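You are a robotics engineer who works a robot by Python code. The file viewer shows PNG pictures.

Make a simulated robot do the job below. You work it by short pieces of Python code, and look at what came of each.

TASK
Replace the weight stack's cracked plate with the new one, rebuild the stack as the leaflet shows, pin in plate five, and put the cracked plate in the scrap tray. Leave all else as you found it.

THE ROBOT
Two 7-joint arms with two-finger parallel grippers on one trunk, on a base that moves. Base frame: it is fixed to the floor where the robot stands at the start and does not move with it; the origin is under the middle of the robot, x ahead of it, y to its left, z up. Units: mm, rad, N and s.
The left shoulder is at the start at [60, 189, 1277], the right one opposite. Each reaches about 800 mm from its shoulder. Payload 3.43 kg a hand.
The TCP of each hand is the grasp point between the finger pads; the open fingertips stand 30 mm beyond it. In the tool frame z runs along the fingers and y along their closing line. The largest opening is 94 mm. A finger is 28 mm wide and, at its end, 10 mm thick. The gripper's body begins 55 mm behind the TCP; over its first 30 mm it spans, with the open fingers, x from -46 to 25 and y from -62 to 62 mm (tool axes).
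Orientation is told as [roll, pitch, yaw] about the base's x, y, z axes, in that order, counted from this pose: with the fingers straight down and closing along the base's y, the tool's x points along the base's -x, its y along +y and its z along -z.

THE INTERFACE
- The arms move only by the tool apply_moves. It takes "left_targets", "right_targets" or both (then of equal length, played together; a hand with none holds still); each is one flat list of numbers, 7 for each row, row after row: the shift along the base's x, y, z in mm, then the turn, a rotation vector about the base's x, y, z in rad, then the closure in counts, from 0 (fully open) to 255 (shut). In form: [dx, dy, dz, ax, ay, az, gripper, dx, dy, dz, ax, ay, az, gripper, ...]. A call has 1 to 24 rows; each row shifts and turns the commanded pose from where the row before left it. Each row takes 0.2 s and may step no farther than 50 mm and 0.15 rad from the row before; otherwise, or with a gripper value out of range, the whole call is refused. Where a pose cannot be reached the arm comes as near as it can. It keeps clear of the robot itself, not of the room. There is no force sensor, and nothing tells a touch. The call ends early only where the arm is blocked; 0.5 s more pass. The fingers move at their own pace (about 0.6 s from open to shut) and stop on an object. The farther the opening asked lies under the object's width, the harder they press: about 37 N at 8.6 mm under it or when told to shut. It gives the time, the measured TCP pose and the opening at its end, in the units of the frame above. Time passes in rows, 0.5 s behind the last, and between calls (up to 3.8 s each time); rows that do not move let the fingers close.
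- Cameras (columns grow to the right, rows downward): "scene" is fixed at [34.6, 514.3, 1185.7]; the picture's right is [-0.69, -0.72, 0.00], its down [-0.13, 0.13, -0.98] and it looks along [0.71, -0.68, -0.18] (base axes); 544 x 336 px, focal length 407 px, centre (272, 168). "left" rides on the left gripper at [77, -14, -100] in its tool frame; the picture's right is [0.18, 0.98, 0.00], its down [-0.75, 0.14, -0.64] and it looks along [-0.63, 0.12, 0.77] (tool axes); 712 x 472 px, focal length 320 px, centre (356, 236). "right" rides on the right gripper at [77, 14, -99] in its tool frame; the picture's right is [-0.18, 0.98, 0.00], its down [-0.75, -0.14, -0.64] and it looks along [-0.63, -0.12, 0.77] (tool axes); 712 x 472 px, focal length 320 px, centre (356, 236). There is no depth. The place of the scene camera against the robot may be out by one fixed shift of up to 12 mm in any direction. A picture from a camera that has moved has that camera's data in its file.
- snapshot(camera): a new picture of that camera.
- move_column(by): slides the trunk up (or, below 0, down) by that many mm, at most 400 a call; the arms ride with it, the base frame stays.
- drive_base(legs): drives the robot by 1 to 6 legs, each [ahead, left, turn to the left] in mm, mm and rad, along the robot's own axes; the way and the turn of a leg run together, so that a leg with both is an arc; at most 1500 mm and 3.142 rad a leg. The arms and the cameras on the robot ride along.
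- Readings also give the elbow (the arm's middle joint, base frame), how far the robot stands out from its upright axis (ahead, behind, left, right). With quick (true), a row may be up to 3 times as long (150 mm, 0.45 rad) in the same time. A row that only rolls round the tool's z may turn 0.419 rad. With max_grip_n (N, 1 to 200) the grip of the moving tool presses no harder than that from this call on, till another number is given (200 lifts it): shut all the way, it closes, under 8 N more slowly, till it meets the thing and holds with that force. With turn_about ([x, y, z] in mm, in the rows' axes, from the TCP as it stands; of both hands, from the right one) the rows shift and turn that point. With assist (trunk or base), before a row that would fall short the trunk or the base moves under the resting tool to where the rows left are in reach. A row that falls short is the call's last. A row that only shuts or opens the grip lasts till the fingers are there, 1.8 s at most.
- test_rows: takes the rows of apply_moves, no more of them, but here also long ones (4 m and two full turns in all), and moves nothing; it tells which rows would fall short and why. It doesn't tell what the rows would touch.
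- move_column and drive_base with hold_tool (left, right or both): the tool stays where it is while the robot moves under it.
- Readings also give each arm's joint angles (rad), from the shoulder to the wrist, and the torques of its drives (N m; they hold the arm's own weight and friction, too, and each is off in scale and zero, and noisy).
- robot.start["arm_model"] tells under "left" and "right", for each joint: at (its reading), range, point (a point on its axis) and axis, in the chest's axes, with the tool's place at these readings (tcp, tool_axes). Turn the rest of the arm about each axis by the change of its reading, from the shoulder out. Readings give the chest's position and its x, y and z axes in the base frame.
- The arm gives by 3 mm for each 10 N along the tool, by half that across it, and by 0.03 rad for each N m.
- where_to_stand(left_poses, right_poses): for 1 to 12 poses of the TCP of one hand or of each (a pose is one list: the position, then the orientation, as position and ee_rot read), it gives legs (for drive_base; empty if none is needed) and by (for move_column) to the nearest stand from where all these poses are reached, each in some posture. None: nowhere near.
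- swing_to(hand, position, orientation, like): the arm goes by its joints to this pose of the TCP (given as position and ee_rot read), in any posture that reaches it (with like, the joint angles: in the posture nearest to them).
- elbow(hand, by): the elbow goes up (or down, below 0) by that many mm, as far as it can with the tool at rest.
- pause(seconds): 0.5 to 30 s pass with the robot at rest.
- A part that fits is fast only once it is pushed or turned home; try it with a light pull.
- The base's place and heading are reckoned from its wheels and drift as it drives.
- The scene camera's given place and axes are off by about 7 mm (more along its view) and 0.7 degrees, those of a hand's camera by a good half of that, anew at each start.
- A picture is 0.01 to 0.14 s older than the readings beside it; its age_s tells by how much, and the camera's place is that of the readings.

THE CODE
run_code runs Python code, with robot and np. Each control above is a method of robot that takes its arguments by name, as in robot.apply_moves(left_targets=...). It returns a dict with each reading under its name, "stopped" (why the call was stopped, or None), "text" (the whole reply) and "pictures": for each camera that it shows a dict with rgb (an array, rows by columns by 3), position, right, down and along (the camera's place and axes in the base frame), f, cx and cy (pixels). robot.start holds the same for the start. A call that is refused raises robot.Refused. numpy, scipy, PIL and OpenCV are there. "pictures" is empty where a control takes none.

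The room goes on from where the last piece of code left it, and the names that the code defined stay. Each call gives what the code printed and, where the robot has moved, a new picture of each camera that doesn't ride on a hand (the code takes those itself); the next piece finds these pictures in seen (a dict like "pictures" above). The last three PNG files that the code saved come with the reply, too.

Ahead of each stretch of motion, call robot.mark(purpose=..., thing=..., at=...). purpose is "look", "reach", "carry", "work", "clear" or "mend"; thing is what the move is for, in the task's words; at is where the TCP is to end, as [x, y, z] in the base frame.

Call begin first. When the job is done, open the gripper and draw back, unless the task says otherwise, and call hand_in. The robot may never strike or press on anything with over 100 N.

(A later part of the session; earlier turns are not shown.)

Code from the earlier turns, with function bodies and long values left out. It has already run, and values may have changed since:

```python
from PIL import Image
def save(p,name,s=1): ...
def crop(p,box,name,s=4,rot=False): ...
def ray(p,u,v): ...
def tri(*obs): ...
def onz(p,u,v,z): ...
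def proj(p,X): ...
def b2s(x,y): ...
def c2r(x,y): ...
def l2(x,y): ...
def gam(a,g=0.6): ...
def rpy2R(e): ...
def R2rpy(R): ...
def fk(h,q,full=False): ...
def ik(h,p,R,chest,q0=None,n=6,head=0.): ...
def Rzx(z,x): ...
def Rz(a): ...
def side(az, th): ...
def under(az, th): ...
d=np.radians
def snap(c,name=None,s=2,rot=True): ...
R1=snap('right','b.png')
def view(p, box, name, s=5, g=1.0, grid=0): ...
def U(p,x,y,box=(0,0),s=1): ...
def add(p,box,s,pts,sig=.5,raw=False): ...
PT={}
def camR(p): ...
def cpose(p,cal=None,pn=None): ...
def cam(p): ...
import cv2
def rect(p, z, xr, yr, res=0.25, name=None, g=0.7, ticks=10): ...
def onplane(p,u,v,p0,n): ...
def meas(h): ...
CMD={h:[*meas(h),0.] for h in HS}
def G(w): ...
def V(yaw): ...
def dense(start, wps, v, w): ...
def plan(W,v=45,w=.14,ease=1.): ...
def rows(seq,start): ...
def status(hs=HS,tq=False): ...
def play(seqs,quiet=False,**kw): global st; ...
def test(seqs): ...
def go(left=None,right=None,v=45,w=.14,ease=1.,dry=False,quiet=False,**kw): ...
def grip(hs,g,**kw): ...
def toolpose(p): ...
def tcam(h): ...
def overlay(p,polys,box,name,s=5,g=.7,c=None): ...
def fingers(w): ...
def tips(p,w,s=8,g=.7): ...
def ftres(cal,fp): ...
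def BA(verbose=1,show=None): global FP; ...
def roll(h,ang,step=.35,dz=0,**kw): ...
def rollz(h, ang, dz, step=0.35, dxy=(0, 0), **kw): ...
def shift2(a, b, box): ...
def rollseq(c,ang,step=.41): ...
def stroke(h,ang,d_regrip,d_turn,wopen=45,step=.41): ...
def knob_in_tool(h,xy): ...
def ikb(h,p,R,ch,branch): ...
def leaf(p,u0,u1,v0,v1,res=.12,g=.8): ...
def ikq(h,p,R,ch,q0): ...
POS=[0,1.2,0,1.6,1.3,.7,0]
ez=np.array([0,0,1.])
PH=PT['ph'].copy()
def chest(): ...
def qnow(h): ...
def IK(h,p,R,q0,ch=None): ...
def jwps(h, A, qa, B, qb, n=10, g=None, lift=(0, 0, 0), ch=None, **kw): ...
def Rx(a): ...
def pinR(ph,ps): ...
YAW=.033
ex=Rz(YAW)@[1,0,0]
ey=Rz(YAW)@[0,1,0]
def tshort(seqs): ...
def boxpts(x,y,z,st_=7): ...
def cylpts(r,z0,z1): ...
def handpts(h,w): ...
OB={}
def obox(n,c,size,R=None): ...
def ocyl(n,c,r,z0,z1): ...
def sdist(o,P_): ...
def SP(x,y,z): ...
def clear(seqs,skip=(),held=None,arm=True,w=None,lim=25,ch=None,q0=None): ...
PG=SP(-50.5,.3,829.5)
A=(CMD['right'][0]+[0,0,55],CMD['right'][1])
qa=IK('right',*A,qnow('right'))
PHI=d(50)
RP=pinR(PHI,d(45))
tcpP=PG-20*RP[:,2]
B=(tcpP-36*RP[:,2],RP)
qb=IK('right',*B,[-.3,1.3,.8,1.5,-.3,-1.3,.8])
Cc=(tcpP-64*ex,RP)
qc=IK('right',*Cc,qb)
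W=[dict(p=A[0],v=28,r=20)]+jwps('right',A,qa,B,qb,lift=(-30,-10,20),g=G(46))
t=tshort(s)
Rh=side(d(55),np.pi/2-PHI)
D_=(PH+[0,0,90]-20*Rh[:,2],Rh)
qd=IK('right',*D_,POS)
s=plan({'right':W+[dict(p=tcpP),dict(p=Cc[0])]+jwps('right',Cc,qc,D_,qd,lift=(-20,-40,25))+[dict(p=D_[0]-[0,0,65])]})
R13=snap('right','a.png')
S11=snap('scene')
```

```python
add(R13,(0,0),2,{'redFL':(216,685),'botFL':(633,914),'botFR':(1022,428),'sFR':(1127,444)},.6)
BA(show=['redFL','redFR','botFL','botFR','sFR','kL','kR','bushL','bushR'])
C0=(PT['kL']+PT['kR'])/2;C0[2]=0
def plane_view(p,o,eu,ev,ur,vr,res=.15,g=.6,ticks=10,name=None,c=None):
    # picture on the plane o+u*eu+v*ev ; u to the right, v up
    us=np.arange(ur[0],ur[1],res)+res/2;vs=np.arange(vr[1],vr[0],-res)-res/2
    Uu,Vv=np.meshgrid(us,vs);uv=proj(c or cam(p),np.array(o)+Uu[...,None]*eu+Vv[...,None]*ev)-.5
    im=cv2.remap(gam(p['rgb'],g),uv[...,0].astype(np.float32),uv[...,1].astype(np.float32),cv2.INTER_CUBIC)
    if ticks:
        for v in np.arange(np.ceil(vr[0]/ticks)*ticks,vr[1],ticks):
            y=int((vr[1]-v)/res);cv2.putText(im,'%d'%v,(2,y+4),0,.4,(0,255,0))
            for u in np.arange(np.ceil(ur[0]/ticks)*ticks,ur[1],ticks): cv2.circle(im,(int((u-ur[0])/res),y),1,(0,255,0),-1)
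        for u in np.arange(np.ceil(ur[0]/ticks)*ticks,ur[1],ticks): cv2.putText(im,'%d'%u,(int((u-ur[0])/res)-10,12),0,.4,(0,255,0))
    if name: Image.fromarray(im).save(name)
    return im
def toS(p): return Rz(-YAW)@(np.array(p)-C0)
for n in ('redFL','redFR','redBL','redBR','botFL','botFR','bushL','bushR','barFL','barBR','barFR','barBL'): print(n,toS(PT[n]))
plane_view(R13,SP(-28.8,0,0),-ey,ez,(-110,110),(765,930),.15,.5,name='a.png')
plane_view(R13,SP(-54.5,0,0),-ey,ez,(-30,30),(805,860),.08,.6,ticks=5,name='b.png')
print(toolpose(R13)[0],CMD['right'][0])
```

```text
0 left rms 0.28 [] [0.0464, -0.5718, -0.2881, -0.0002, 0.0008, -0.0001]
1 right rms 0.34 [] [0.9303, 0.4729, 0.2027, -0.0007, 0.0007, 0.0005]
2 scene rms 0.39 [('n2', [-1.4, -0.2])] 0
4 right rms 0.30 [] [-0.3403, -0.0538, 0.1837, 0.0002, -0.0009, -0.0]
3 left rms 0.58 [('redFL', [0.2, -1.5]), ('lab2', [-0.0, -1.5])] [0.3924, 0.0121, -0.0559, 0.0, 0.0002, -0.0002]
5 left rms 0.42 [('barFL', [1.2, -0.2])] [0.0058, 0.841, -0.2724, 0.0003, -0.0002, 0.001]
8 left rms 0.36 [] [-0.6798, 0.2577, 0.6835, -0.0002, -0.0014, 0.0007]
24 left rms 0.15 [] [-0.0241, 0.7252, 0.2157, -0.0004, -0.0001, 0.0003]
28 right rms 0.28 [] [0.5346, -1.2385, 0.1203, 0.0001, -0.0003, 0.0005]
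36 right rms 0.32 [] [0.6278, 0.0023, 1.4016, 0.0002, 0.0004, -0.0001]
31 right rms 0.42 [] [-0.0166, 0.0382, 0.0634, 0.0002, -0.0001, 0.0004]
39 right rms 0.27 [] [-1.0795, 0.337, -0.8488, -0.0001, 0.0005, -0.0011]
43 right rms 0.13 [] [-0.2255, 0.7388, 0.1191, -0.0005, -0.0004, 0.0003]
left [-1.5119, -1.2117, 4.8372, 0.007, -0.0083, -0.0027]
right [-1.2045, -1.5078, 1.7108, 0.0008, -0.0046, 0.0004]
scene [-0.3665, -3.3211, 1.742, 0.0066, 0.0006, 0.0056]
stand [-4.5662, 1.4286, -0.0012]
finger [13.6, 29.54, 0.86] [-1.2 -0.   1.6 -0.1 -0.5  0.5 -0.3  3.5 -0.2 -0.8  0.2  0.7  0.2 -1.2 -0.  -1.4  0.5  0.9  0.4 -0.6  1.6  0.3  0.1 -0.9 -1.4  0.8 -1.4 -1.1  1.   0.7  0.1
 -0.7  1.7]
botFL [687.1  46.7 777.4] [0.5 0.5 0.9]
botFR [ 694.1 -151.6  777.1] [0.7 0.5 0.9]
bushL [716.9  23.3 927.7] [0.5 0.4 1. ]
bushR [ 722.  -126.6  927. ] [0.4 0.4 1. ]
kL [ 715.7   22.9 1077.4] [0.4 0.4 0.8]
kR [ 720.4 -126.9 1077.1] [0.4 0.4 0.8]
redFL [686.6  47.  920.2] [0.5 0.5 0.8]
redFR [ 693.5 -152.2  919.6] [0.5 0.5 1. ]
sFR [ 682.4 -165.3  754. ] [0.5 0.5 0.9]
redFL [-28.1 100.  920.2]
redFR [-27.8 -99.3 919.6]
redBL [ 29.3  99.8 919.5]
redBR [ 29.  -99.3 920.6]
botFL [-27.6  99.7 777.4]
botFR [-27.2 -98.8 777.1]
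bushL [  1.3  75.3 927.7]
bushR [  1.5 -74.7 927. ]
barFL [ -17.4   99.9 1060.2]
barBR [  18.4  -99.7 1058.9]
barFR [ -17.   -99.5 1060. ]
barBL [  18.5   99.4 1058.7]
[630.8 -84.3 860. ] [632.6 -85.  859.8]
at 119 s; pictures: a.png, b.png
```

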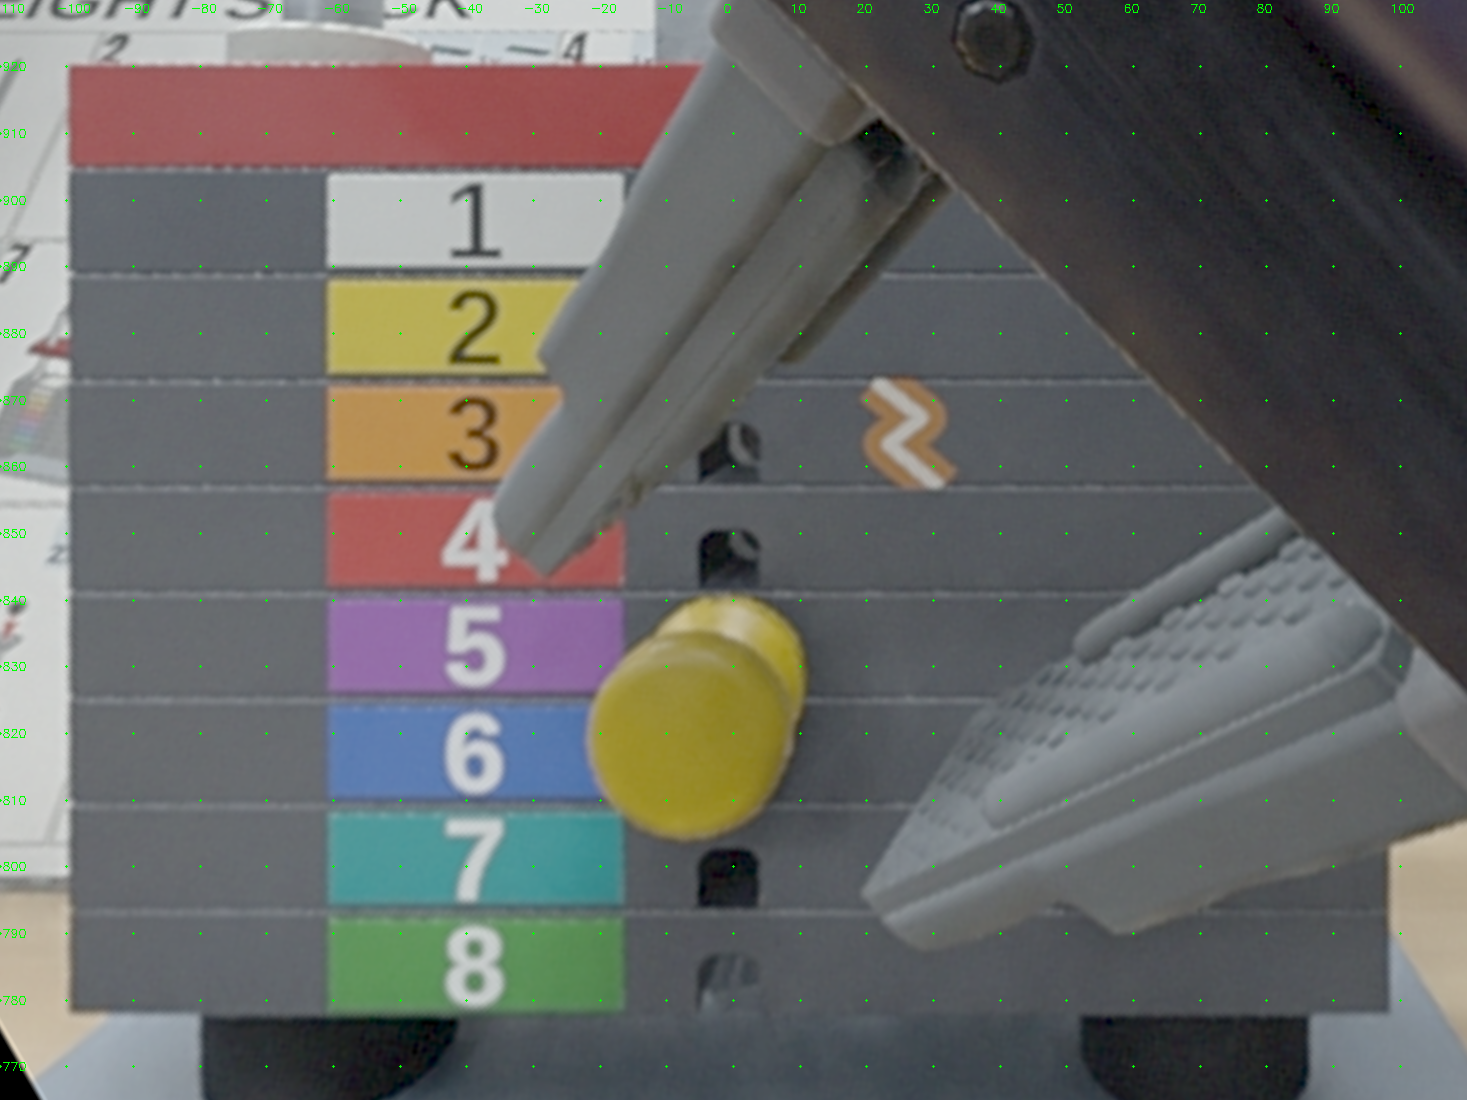

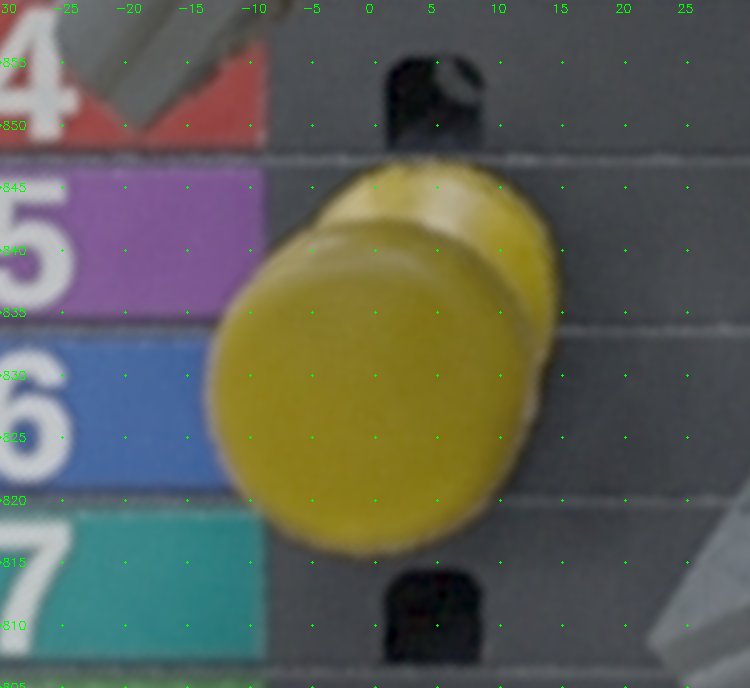

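```python
PG=SP(-50,.5,829.4);tcpP=PG-20*RP[:,2]
go(right=[dict(p=tcpP+[1.8,-.4,0])],v=16,quiet=True)
R14=snap('right')
grip('right',255)
PINgrip=[np.array(CMD['right'][0]),np.array(CMD['right'][1])]
R15=snap('right','a.png')
Image.fromarray(np.hstack([np.array(view(p,(270,200,430,340),None,5,.6)) for p in (R14,R15)])).save('b.png')
print(toolpose(R14)[0],toolpose(R15)[0],tcpP)
```

```text
right p [655.6 -64.6 840.2] err [-1.8  0.2 -0. ] rerr [-0.003, -0.003, -0.001] w 24.0 q [-0.32, 1.12, 1.17, 1.22, -0.35, -1.34, 0.85] tq [-0.05, -10.85, -2.4, 0.64, -0.3, -1.15, -0.01]
clock 121.0 chest [302.7, -45.9, 1278.9]
[655.9 -63.8 839.5] [656.4 -65.7 841. ] [655.6 -64.4 840.2]
at 121 s; pictures: scene, a.png, b.png
```

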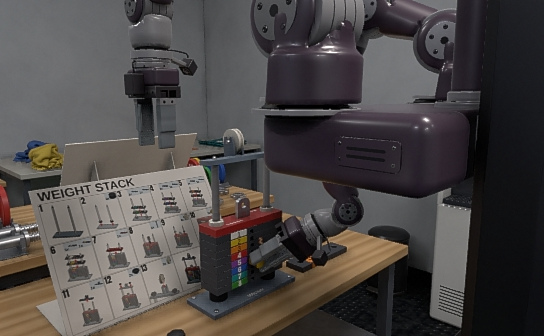

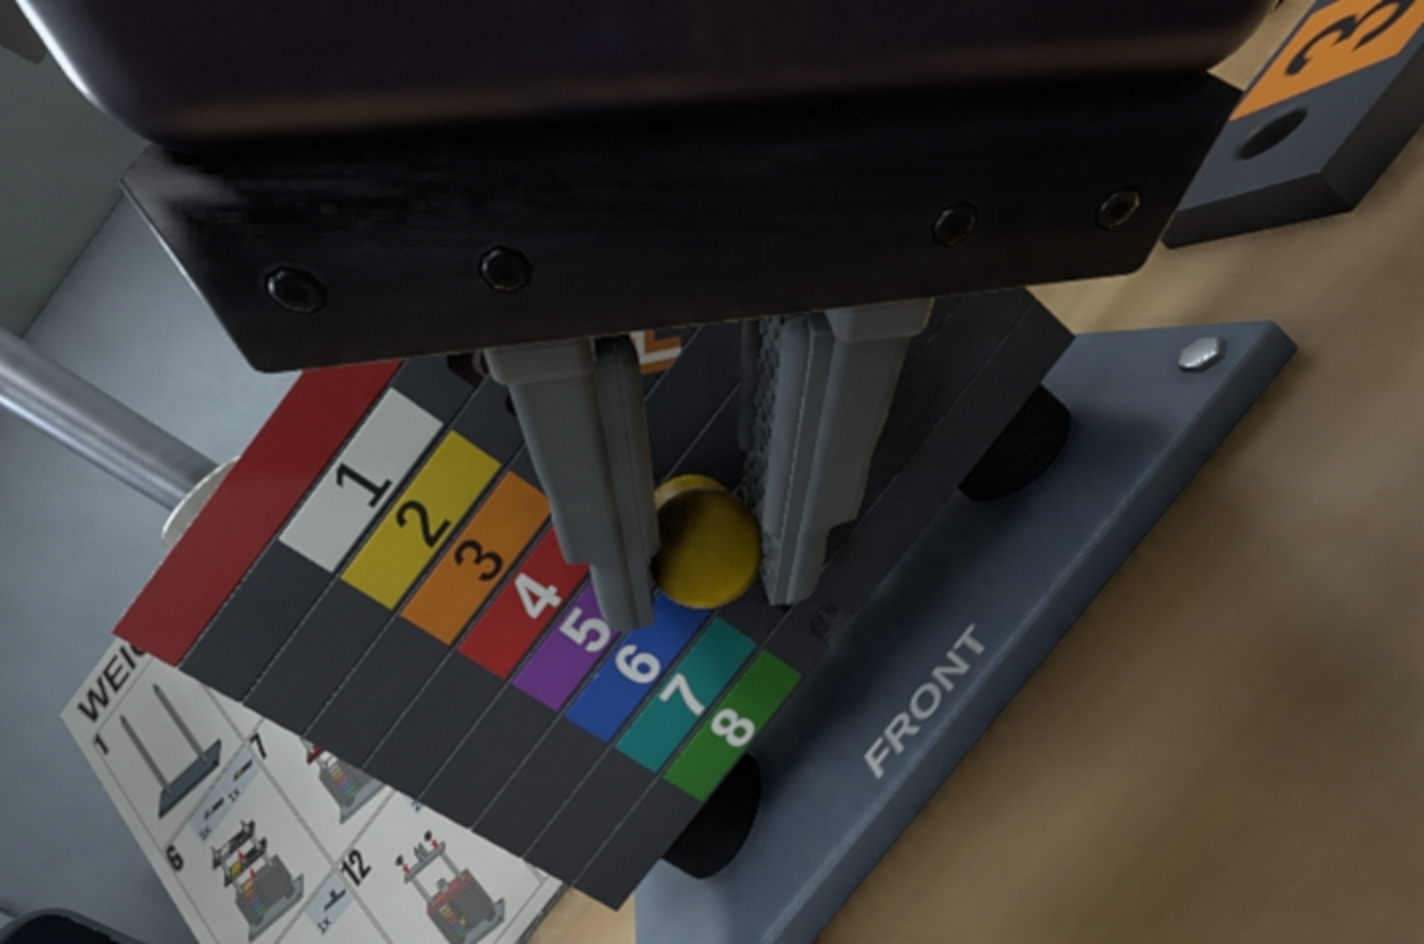

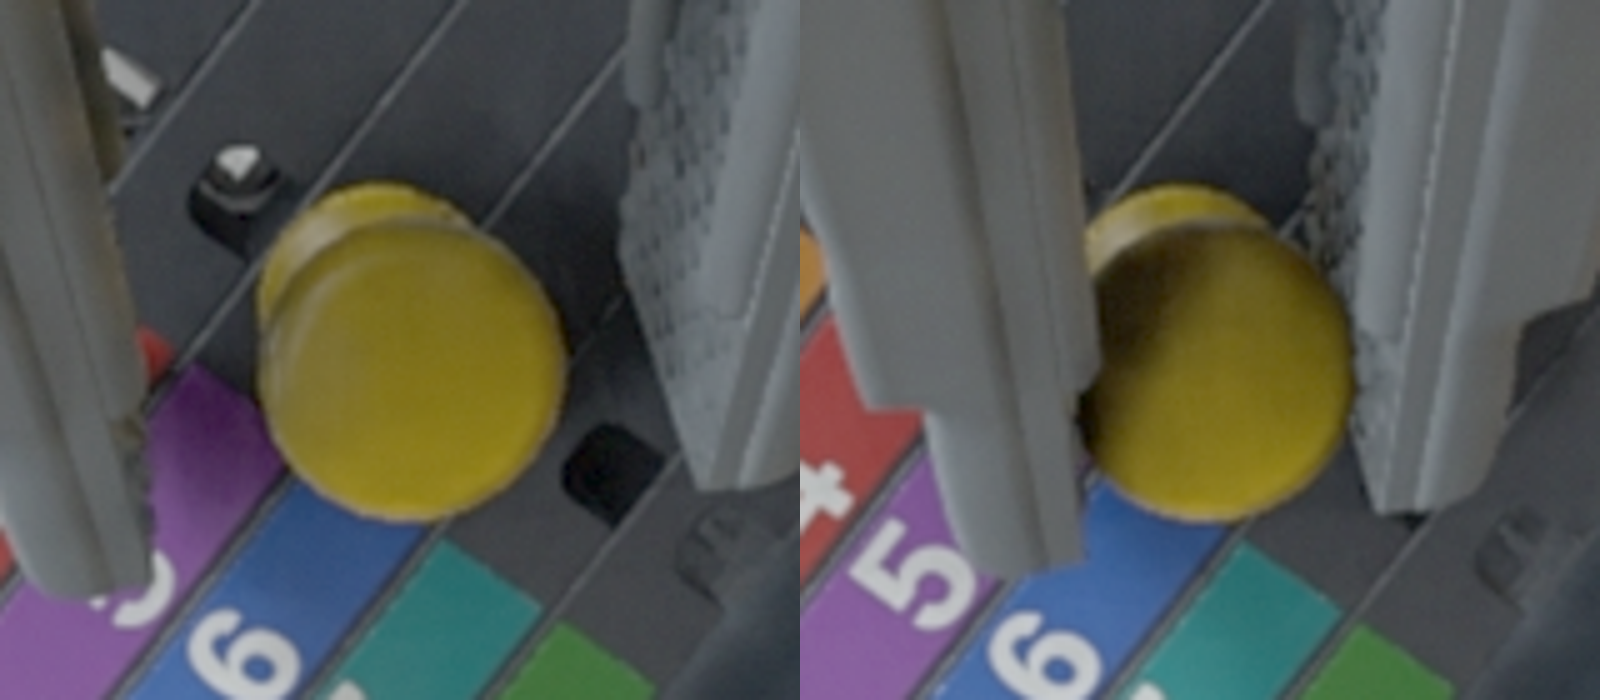

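```python
robot.mark(purpose="work",thing="pin",at=(tcpP-64*ex).tolist())
go(right=[dict(p=PINgrip[0]-10*ex,v=6),dict(p=PINgrip[0]-64*ex)],v=14)
R16=snap('right','a.png');S12=snap('scene');view(S12,(220,220,320,300),'b.png',12,.7)
view(R16,(270,200,430,340),'c.png',6,.6)
```

```text
right p [592.2 -68.3 841.2] err [-1.2 -1.4  1. ] rerr [-0.003, -0.003, -0.001] w 24.0 q [-0.49, 1.14, 1.28, 1.25, -0.21, -1.52, 0.87] tq [-0.51, -9.11, -1.22, 0.98, -0.14, -1.3, 0.02]
clock 123.0 chest [302.6, -46.0, 1278.9]
at 123 s; pictures: scene, a.png, b.png, c.png
```

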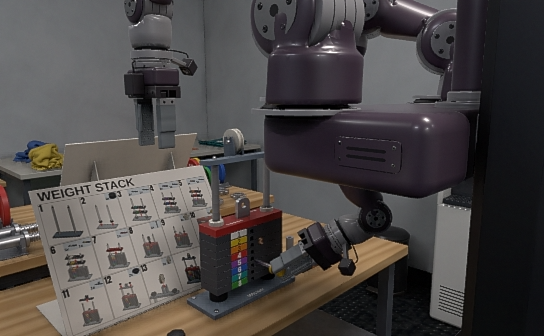

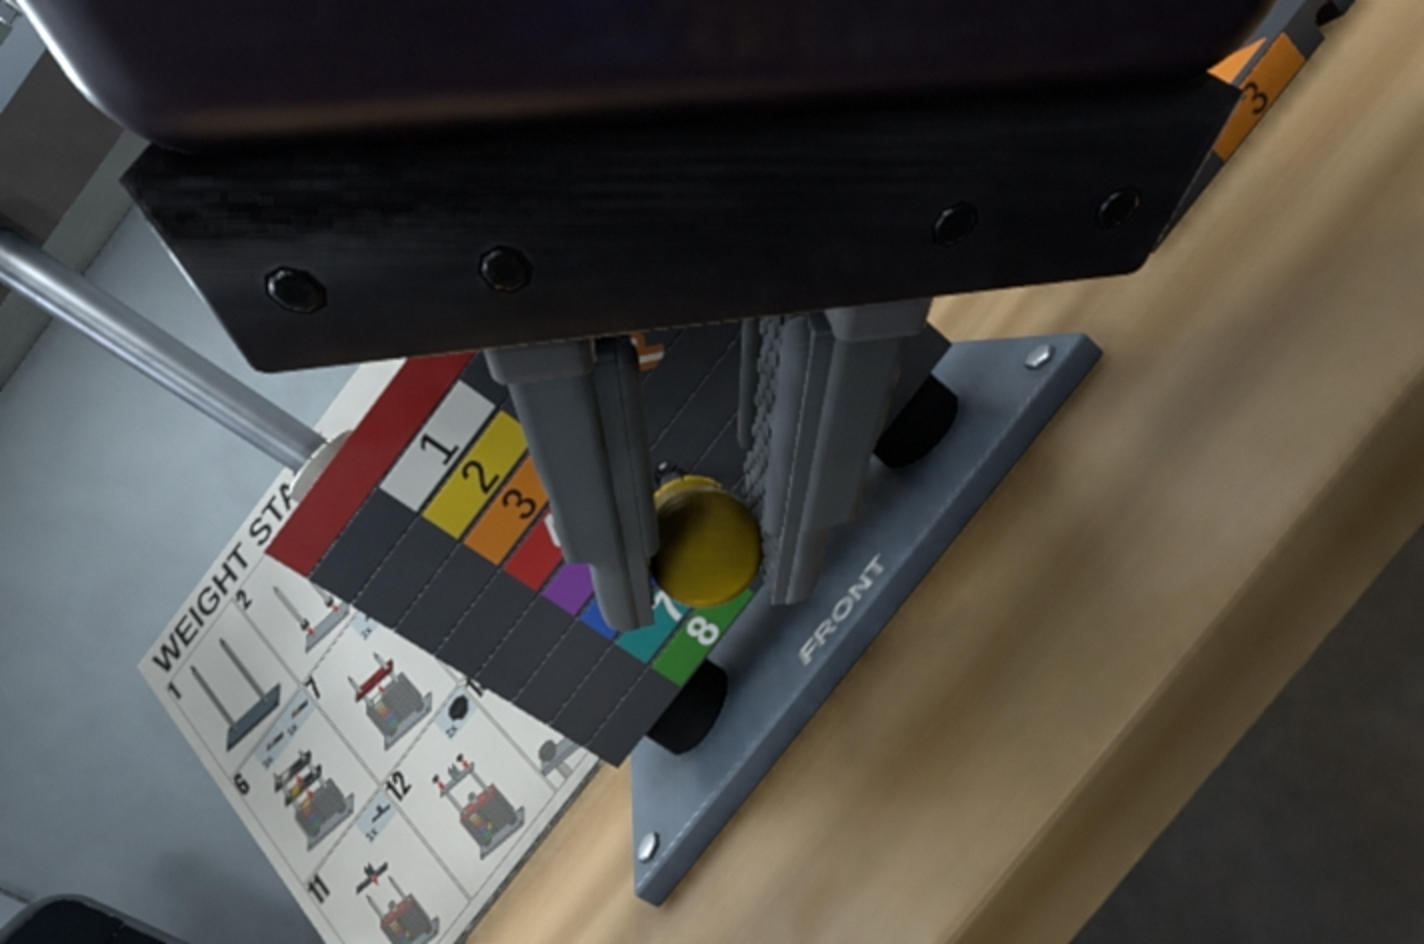

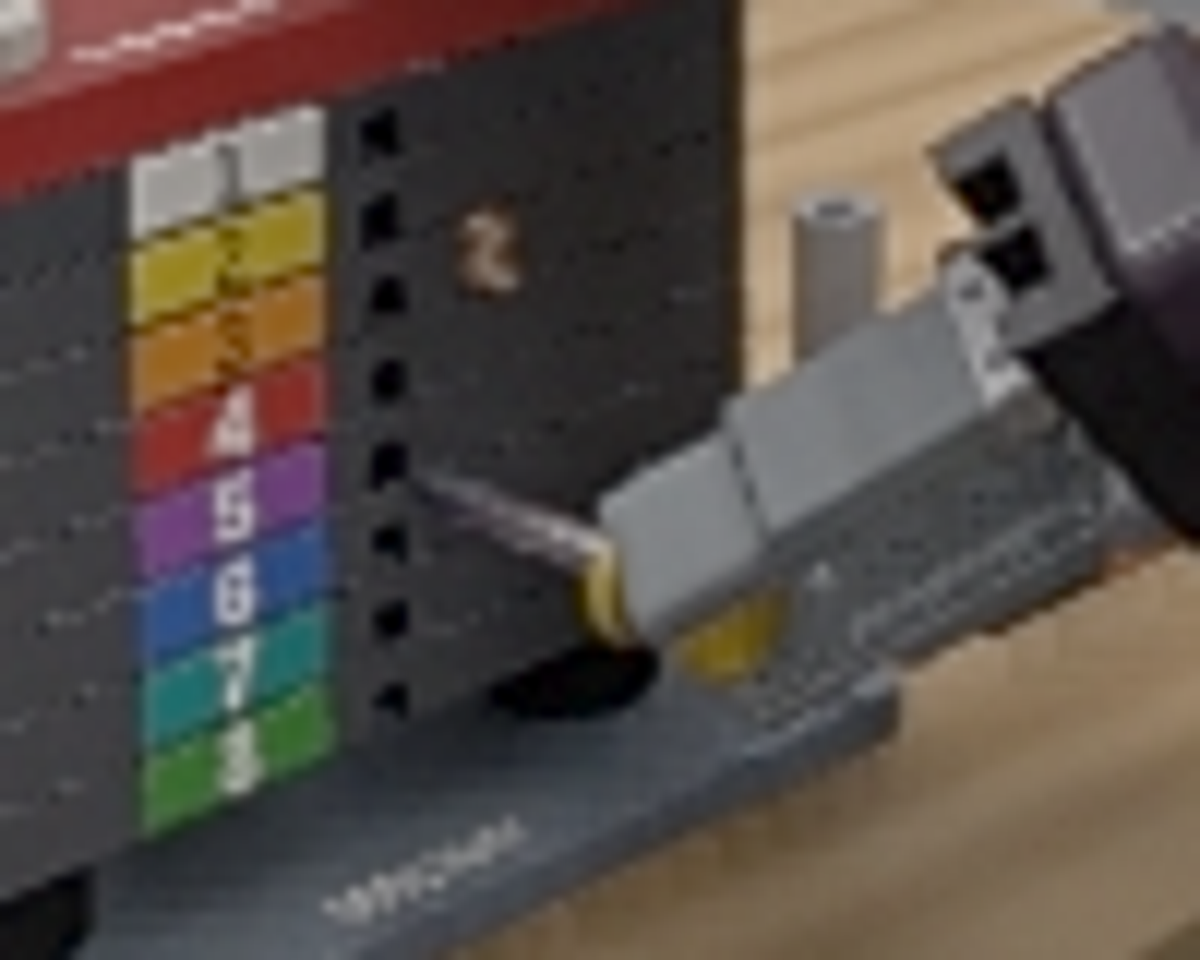

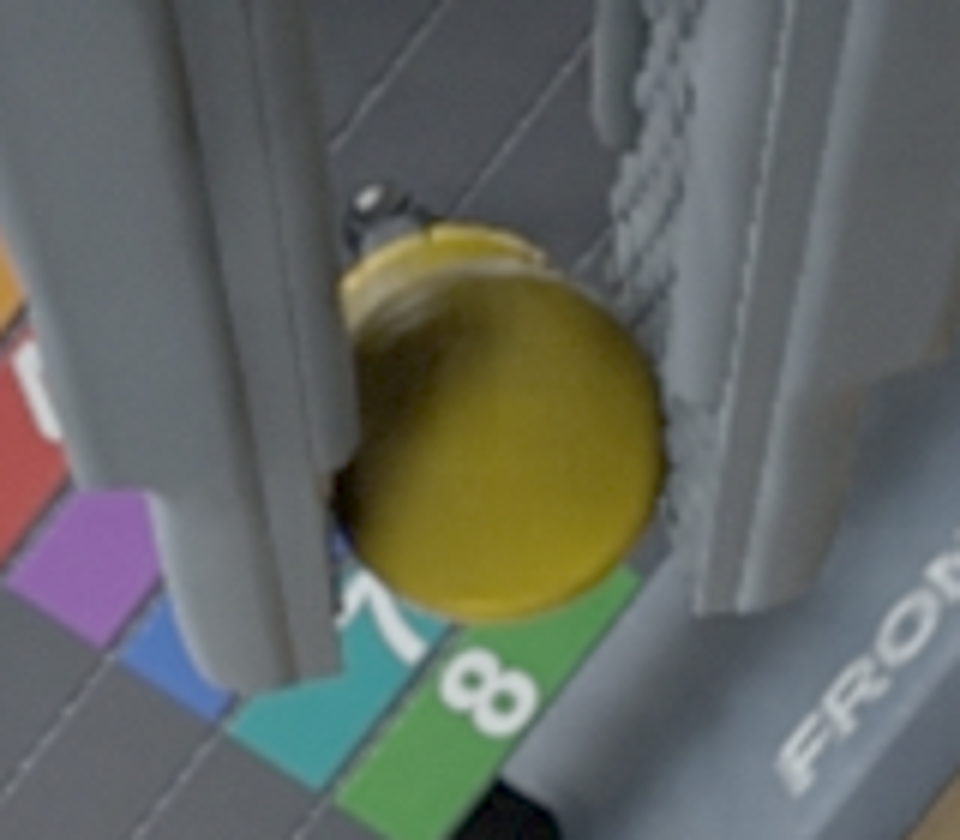

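```python
OB.pop('pin')
PH=PT['ph'].copy();print(PH)
pdir=np.array([-np.sin(PHI),0,np.cos(PHI)]);PINPTS=np.array([[0,0,20]+pdir*s_ for s_ in np.arange(0,80,4)])
Rh=side(d(55),np.pi/2-PHI);D_=(PH+[1.5,0,78+14]-20*Rh[:,2],Rh);qd=IK('right',*D_,POS)
Cc=(CMD['right'][0],CMD['right'][1]);qc=qnow('right')
for lf in [(-45,-75,15),(-50,-100,15)]:
    W=jwps('right',Cc,qc,D_,qd,lift=lf,n=14);s=plan({'right':W});clear(s,held=PINPTS,lim=45);print(tshort(s))
```

```text
[ 785.9 -274.3  800.2]
right 23 rows; near: {'held/plates': (7.2, 1), 'held/pinholder': (14.2, 22), 'held/rodR': (30.0, 4), 'camera/rodR': (37.7, 14), 'body/plates': (39.7, 11), 'camera/bar': (43.1, 14)} ik 0.0 [0.51, 1.11, 0.58, 1.29, 1.54, 0.87, 0.21]
every row is in reach
right 23 rows; near: {'held/plates': (7.4, 1), 'held/pinholder': (14.4, 22), 'held/rodR': (32.1, 3)} ik 0.0 [0.51, 1.11, 0.58, 1.3, 1.54, 0.87, 0.21]
every row is in reach
at 123 s; pictures: scene
```

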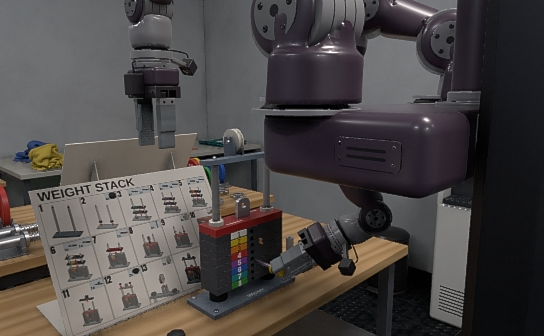

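```python
W=jwps('right',Cc,qc,D_,qd,lift=(-45,-80,15),n=14);PINWAY=[(Cc[0].copy(),Cc[1].copy())]+[(k['p'],k['R']) for k in W]
robot.mark(purpose="carry",thing="pin",at=(D_[0]-[0,0,70]).tolist())
go(right=W)
R17=snap('right','a.png');S13=snap('scene');view(S13,(265,195,325,270),'b.png',12,.7)
view(R17,(270,180,430,340),'c.png',6,.6)
```

```text
right p [ 776.8 -286.2  905.2] err [-1.8  0.7  0.2] rerr [-0.005, 0.004, 0.003] w 24.0 q [0.5, 1.08, 0.61, 1.3, 1.54, 0.86, 0.2] tq [-0.72, -14.47, -5.21, -1.31, 0.26, 1.05, -0.06]
clock 128.7 chest [302.9, -47.5, 1277.7]
at 129 s; pictures: scene, a.png, b.png, c.png
```

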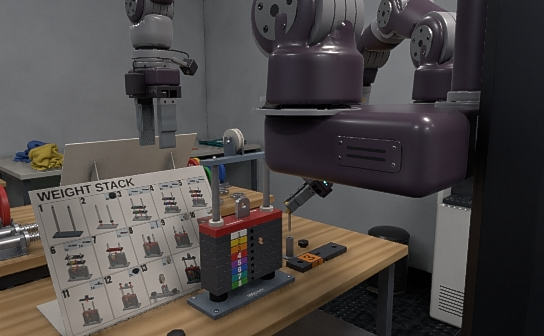

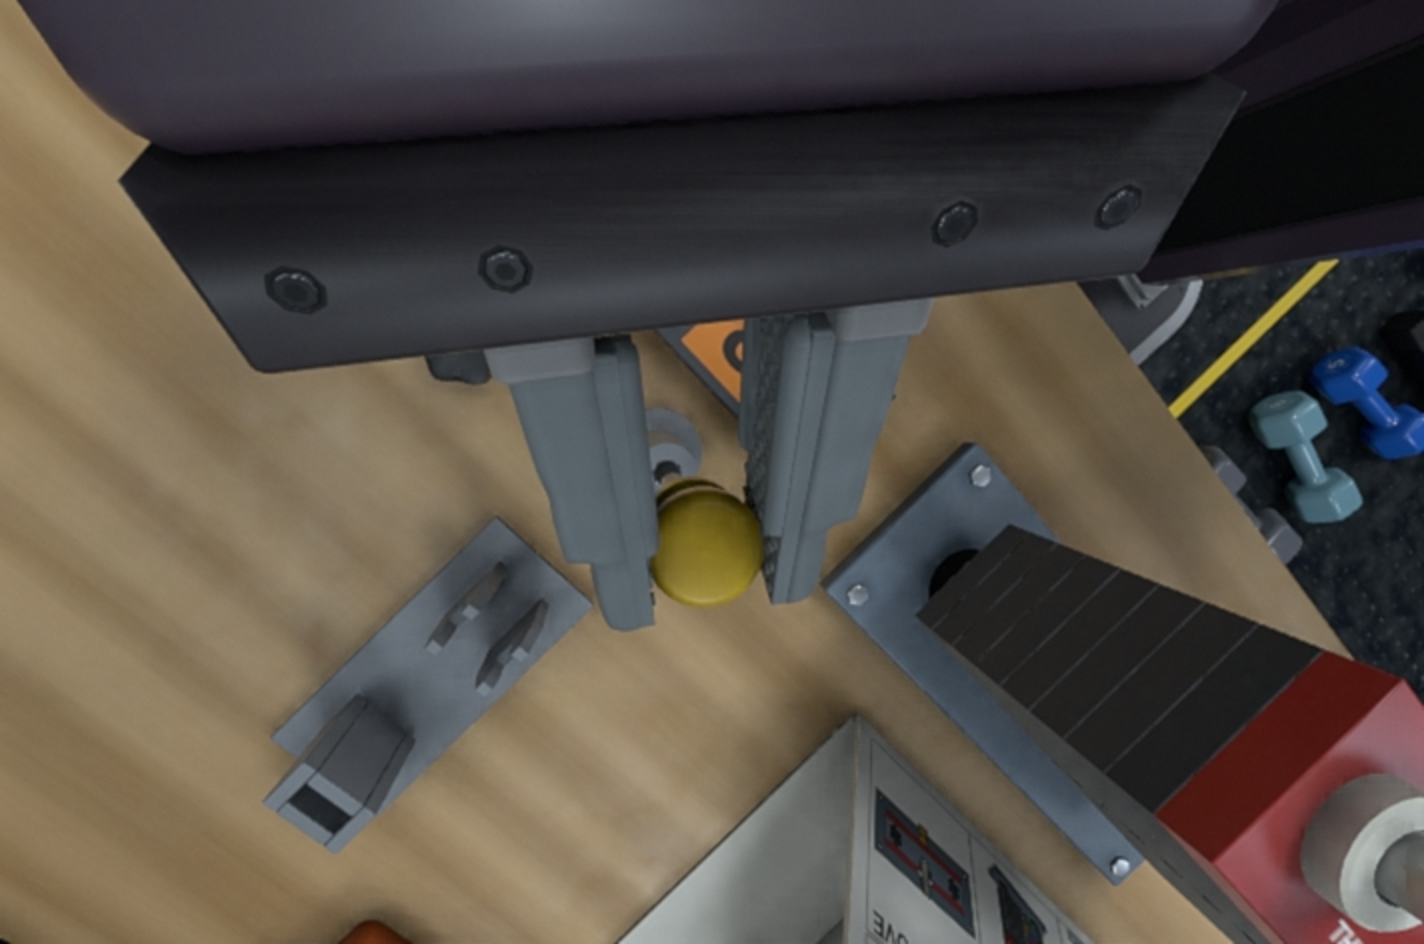

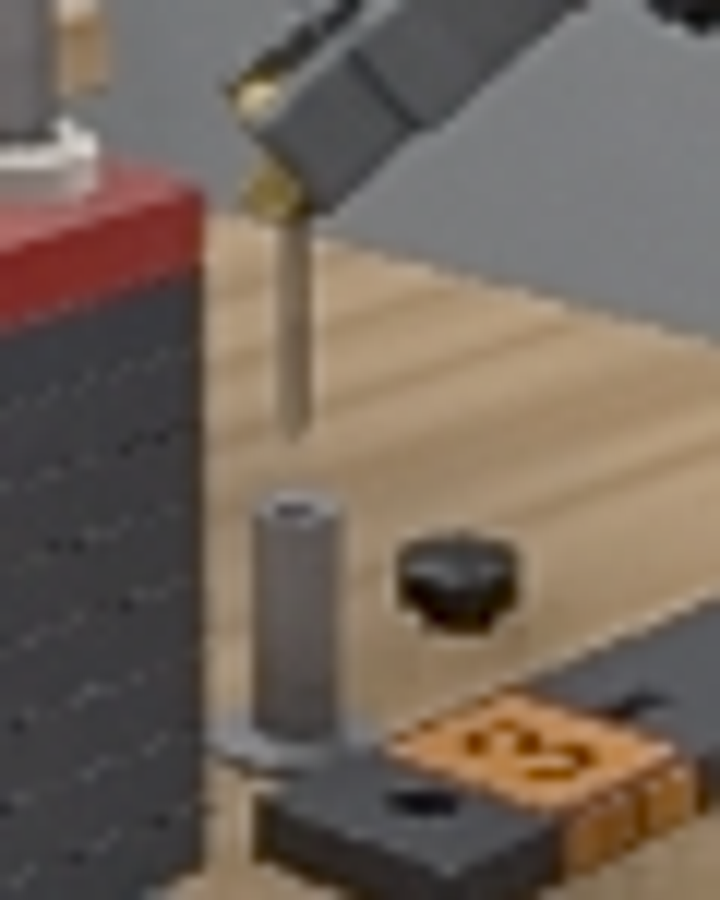

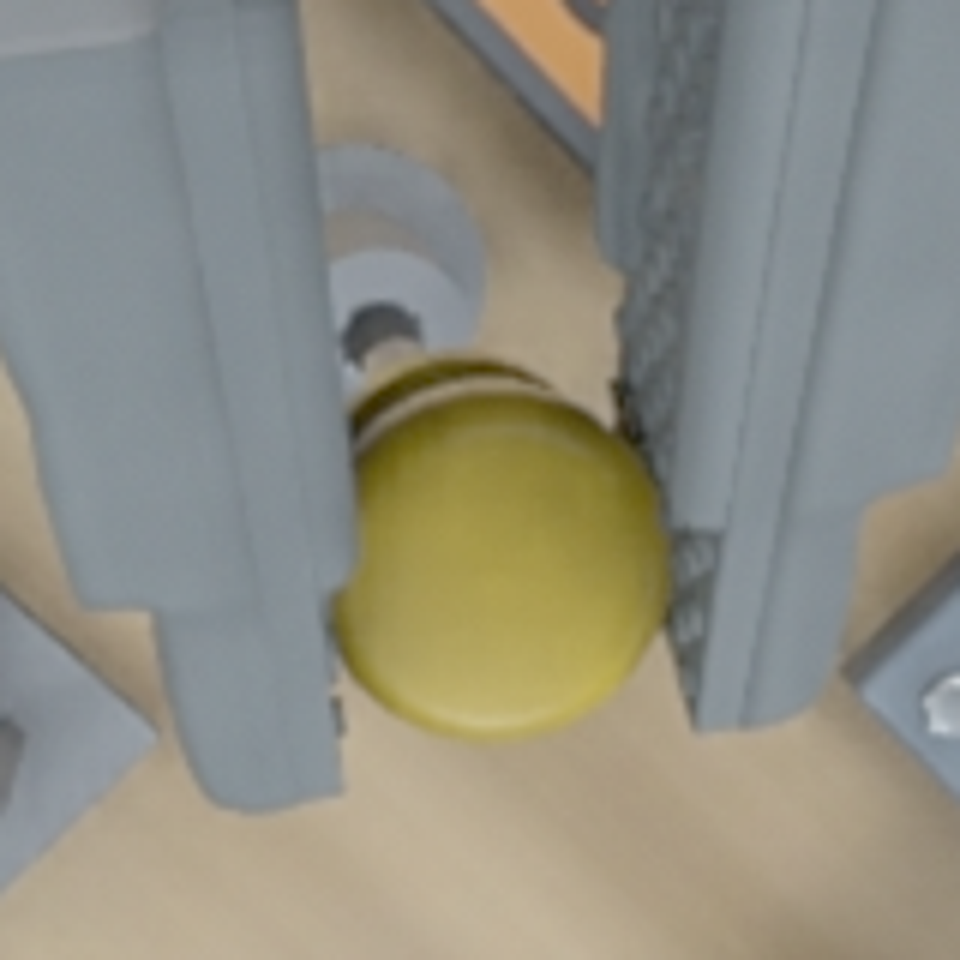

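```python
c=cam(R17)
hole=onz(*U(c,383,341,(270,180),6),800.2)
print('hole',hole,[onz(*U(c,392,369,(270,180),6),z) for z in (815,819,823)])
tp,tR=toolpose(R17);print('model tip',tp+tR@([0,0,20]+pdir*78),'knob',tp+tR@[0,0,20])
print('disc',onz(*U(c,500,568,(270,180),6),893+2))
print(onplane(cam(S13),265+294/12,195+445/12,PH,cam(S13)['along']*[1,1,0]),onplane(cam(S13),265+294/12,195+511/12,PH,cam(S13)['along']*[1,1,0]))
view(R17,(120,245,310,435),'a.png',7,.7)
```

```text
hole [ 786.2 -274.6  800.2] [array([ 786.7, -274.1,  815. ]), array([ 786.5, -274.8,  819. ]), array([ 786.3, -275.6,  823. ])]
model tip [ 785.1 -275.   814.2] knob [ 785.3 -274.5  892.2]
disc [ 785.9 -272.9  895. ]
[ 786.3 -273.9  814.6] [ 786.3 -273.9  798.6]
at 129 s; pictures: a.png
```

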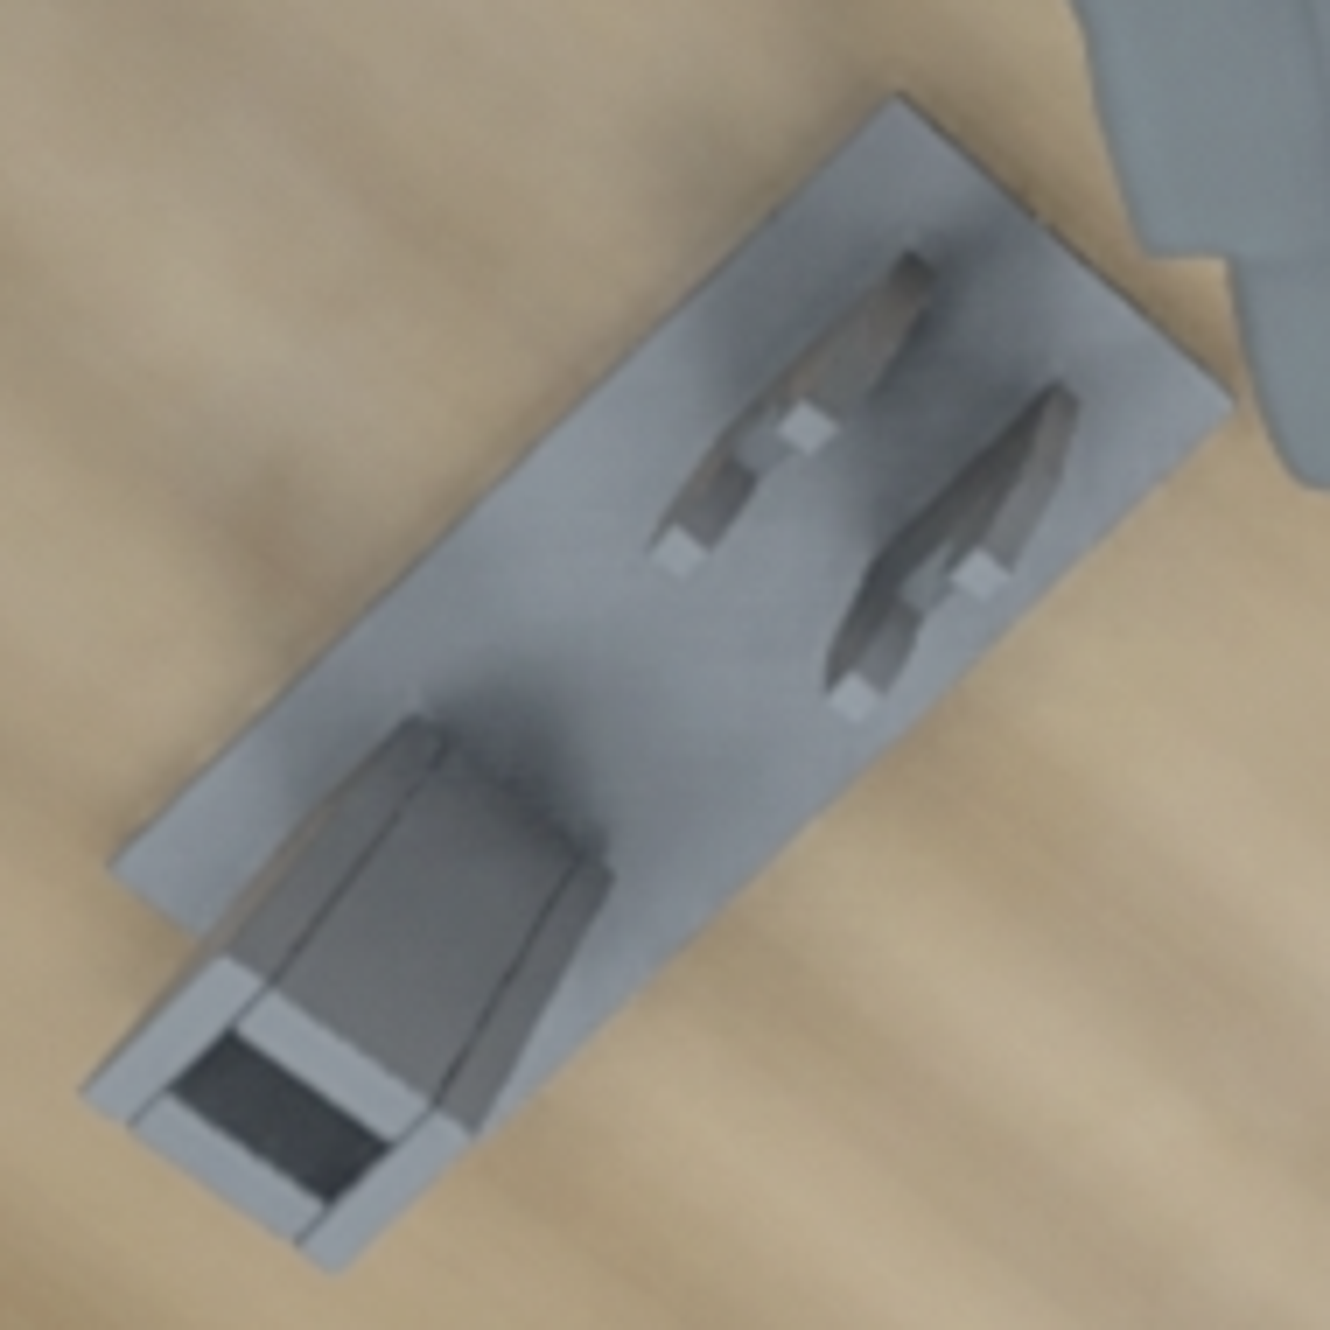

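```python
add(R17,(120,245),7,{'hp2':(896,93),'hp1':(1238,403),'sh':(279,1117),'shA':(225,957),'shB':(471,1136),'shC':(336,1277),'shD':(80,1093)},.5)
add(R17,(270,180),6,{'ph':(383,341)});add(R17,(0,0),2,{'sFR':(981,476),'sBR':(857,595),'sBL':(1121,865),'redFR':(1398,679),'redBR':(1216,862),'botFR':(1009,524)},.8)
add(R1,(220,170),7,{'shA':(1026,528),'shB':(925,541),'shC':(913,491),'shD':(1012,480)},.5)
PINabove=[np.array(CMD['right'][0]),np.array(CMD['right'][1])]
p0=CMD['right'][0]
go(right=[dict(p=p0+[0,0,-28],v=10),dict(p=p0+[0,-.6,-71.5])],v=15)
PINhold=[np.array(CMD['right'][0]),np.array(CMD['right'][1])]
R18=snap('right');S14=snap('scene')
print(toolpose(R18)[0])
view(S14,(265,195,325,270),'b.png',12,.7);view(R18,(270,180,430,340),'c.png',6,.6)
```

```text
right p [ 776.  -287.3  834.2] err [-2.6  0.2  0.7] rerr [-0.005, 0.002, 0.003] w 24.0 q [0.5, 1.35, 0.56, 1.08, 1.54, 0.86, 0.21] tq [-1.02, -14.16, -5.13, -1.53, 0.18, 0.92, 0.0]
clock 130.4 chest [302.9, -47.5, 1277.7]
[ 774.7 -288.2  833.9]
at 130 s; pictures: scene, b.png, c.png
```

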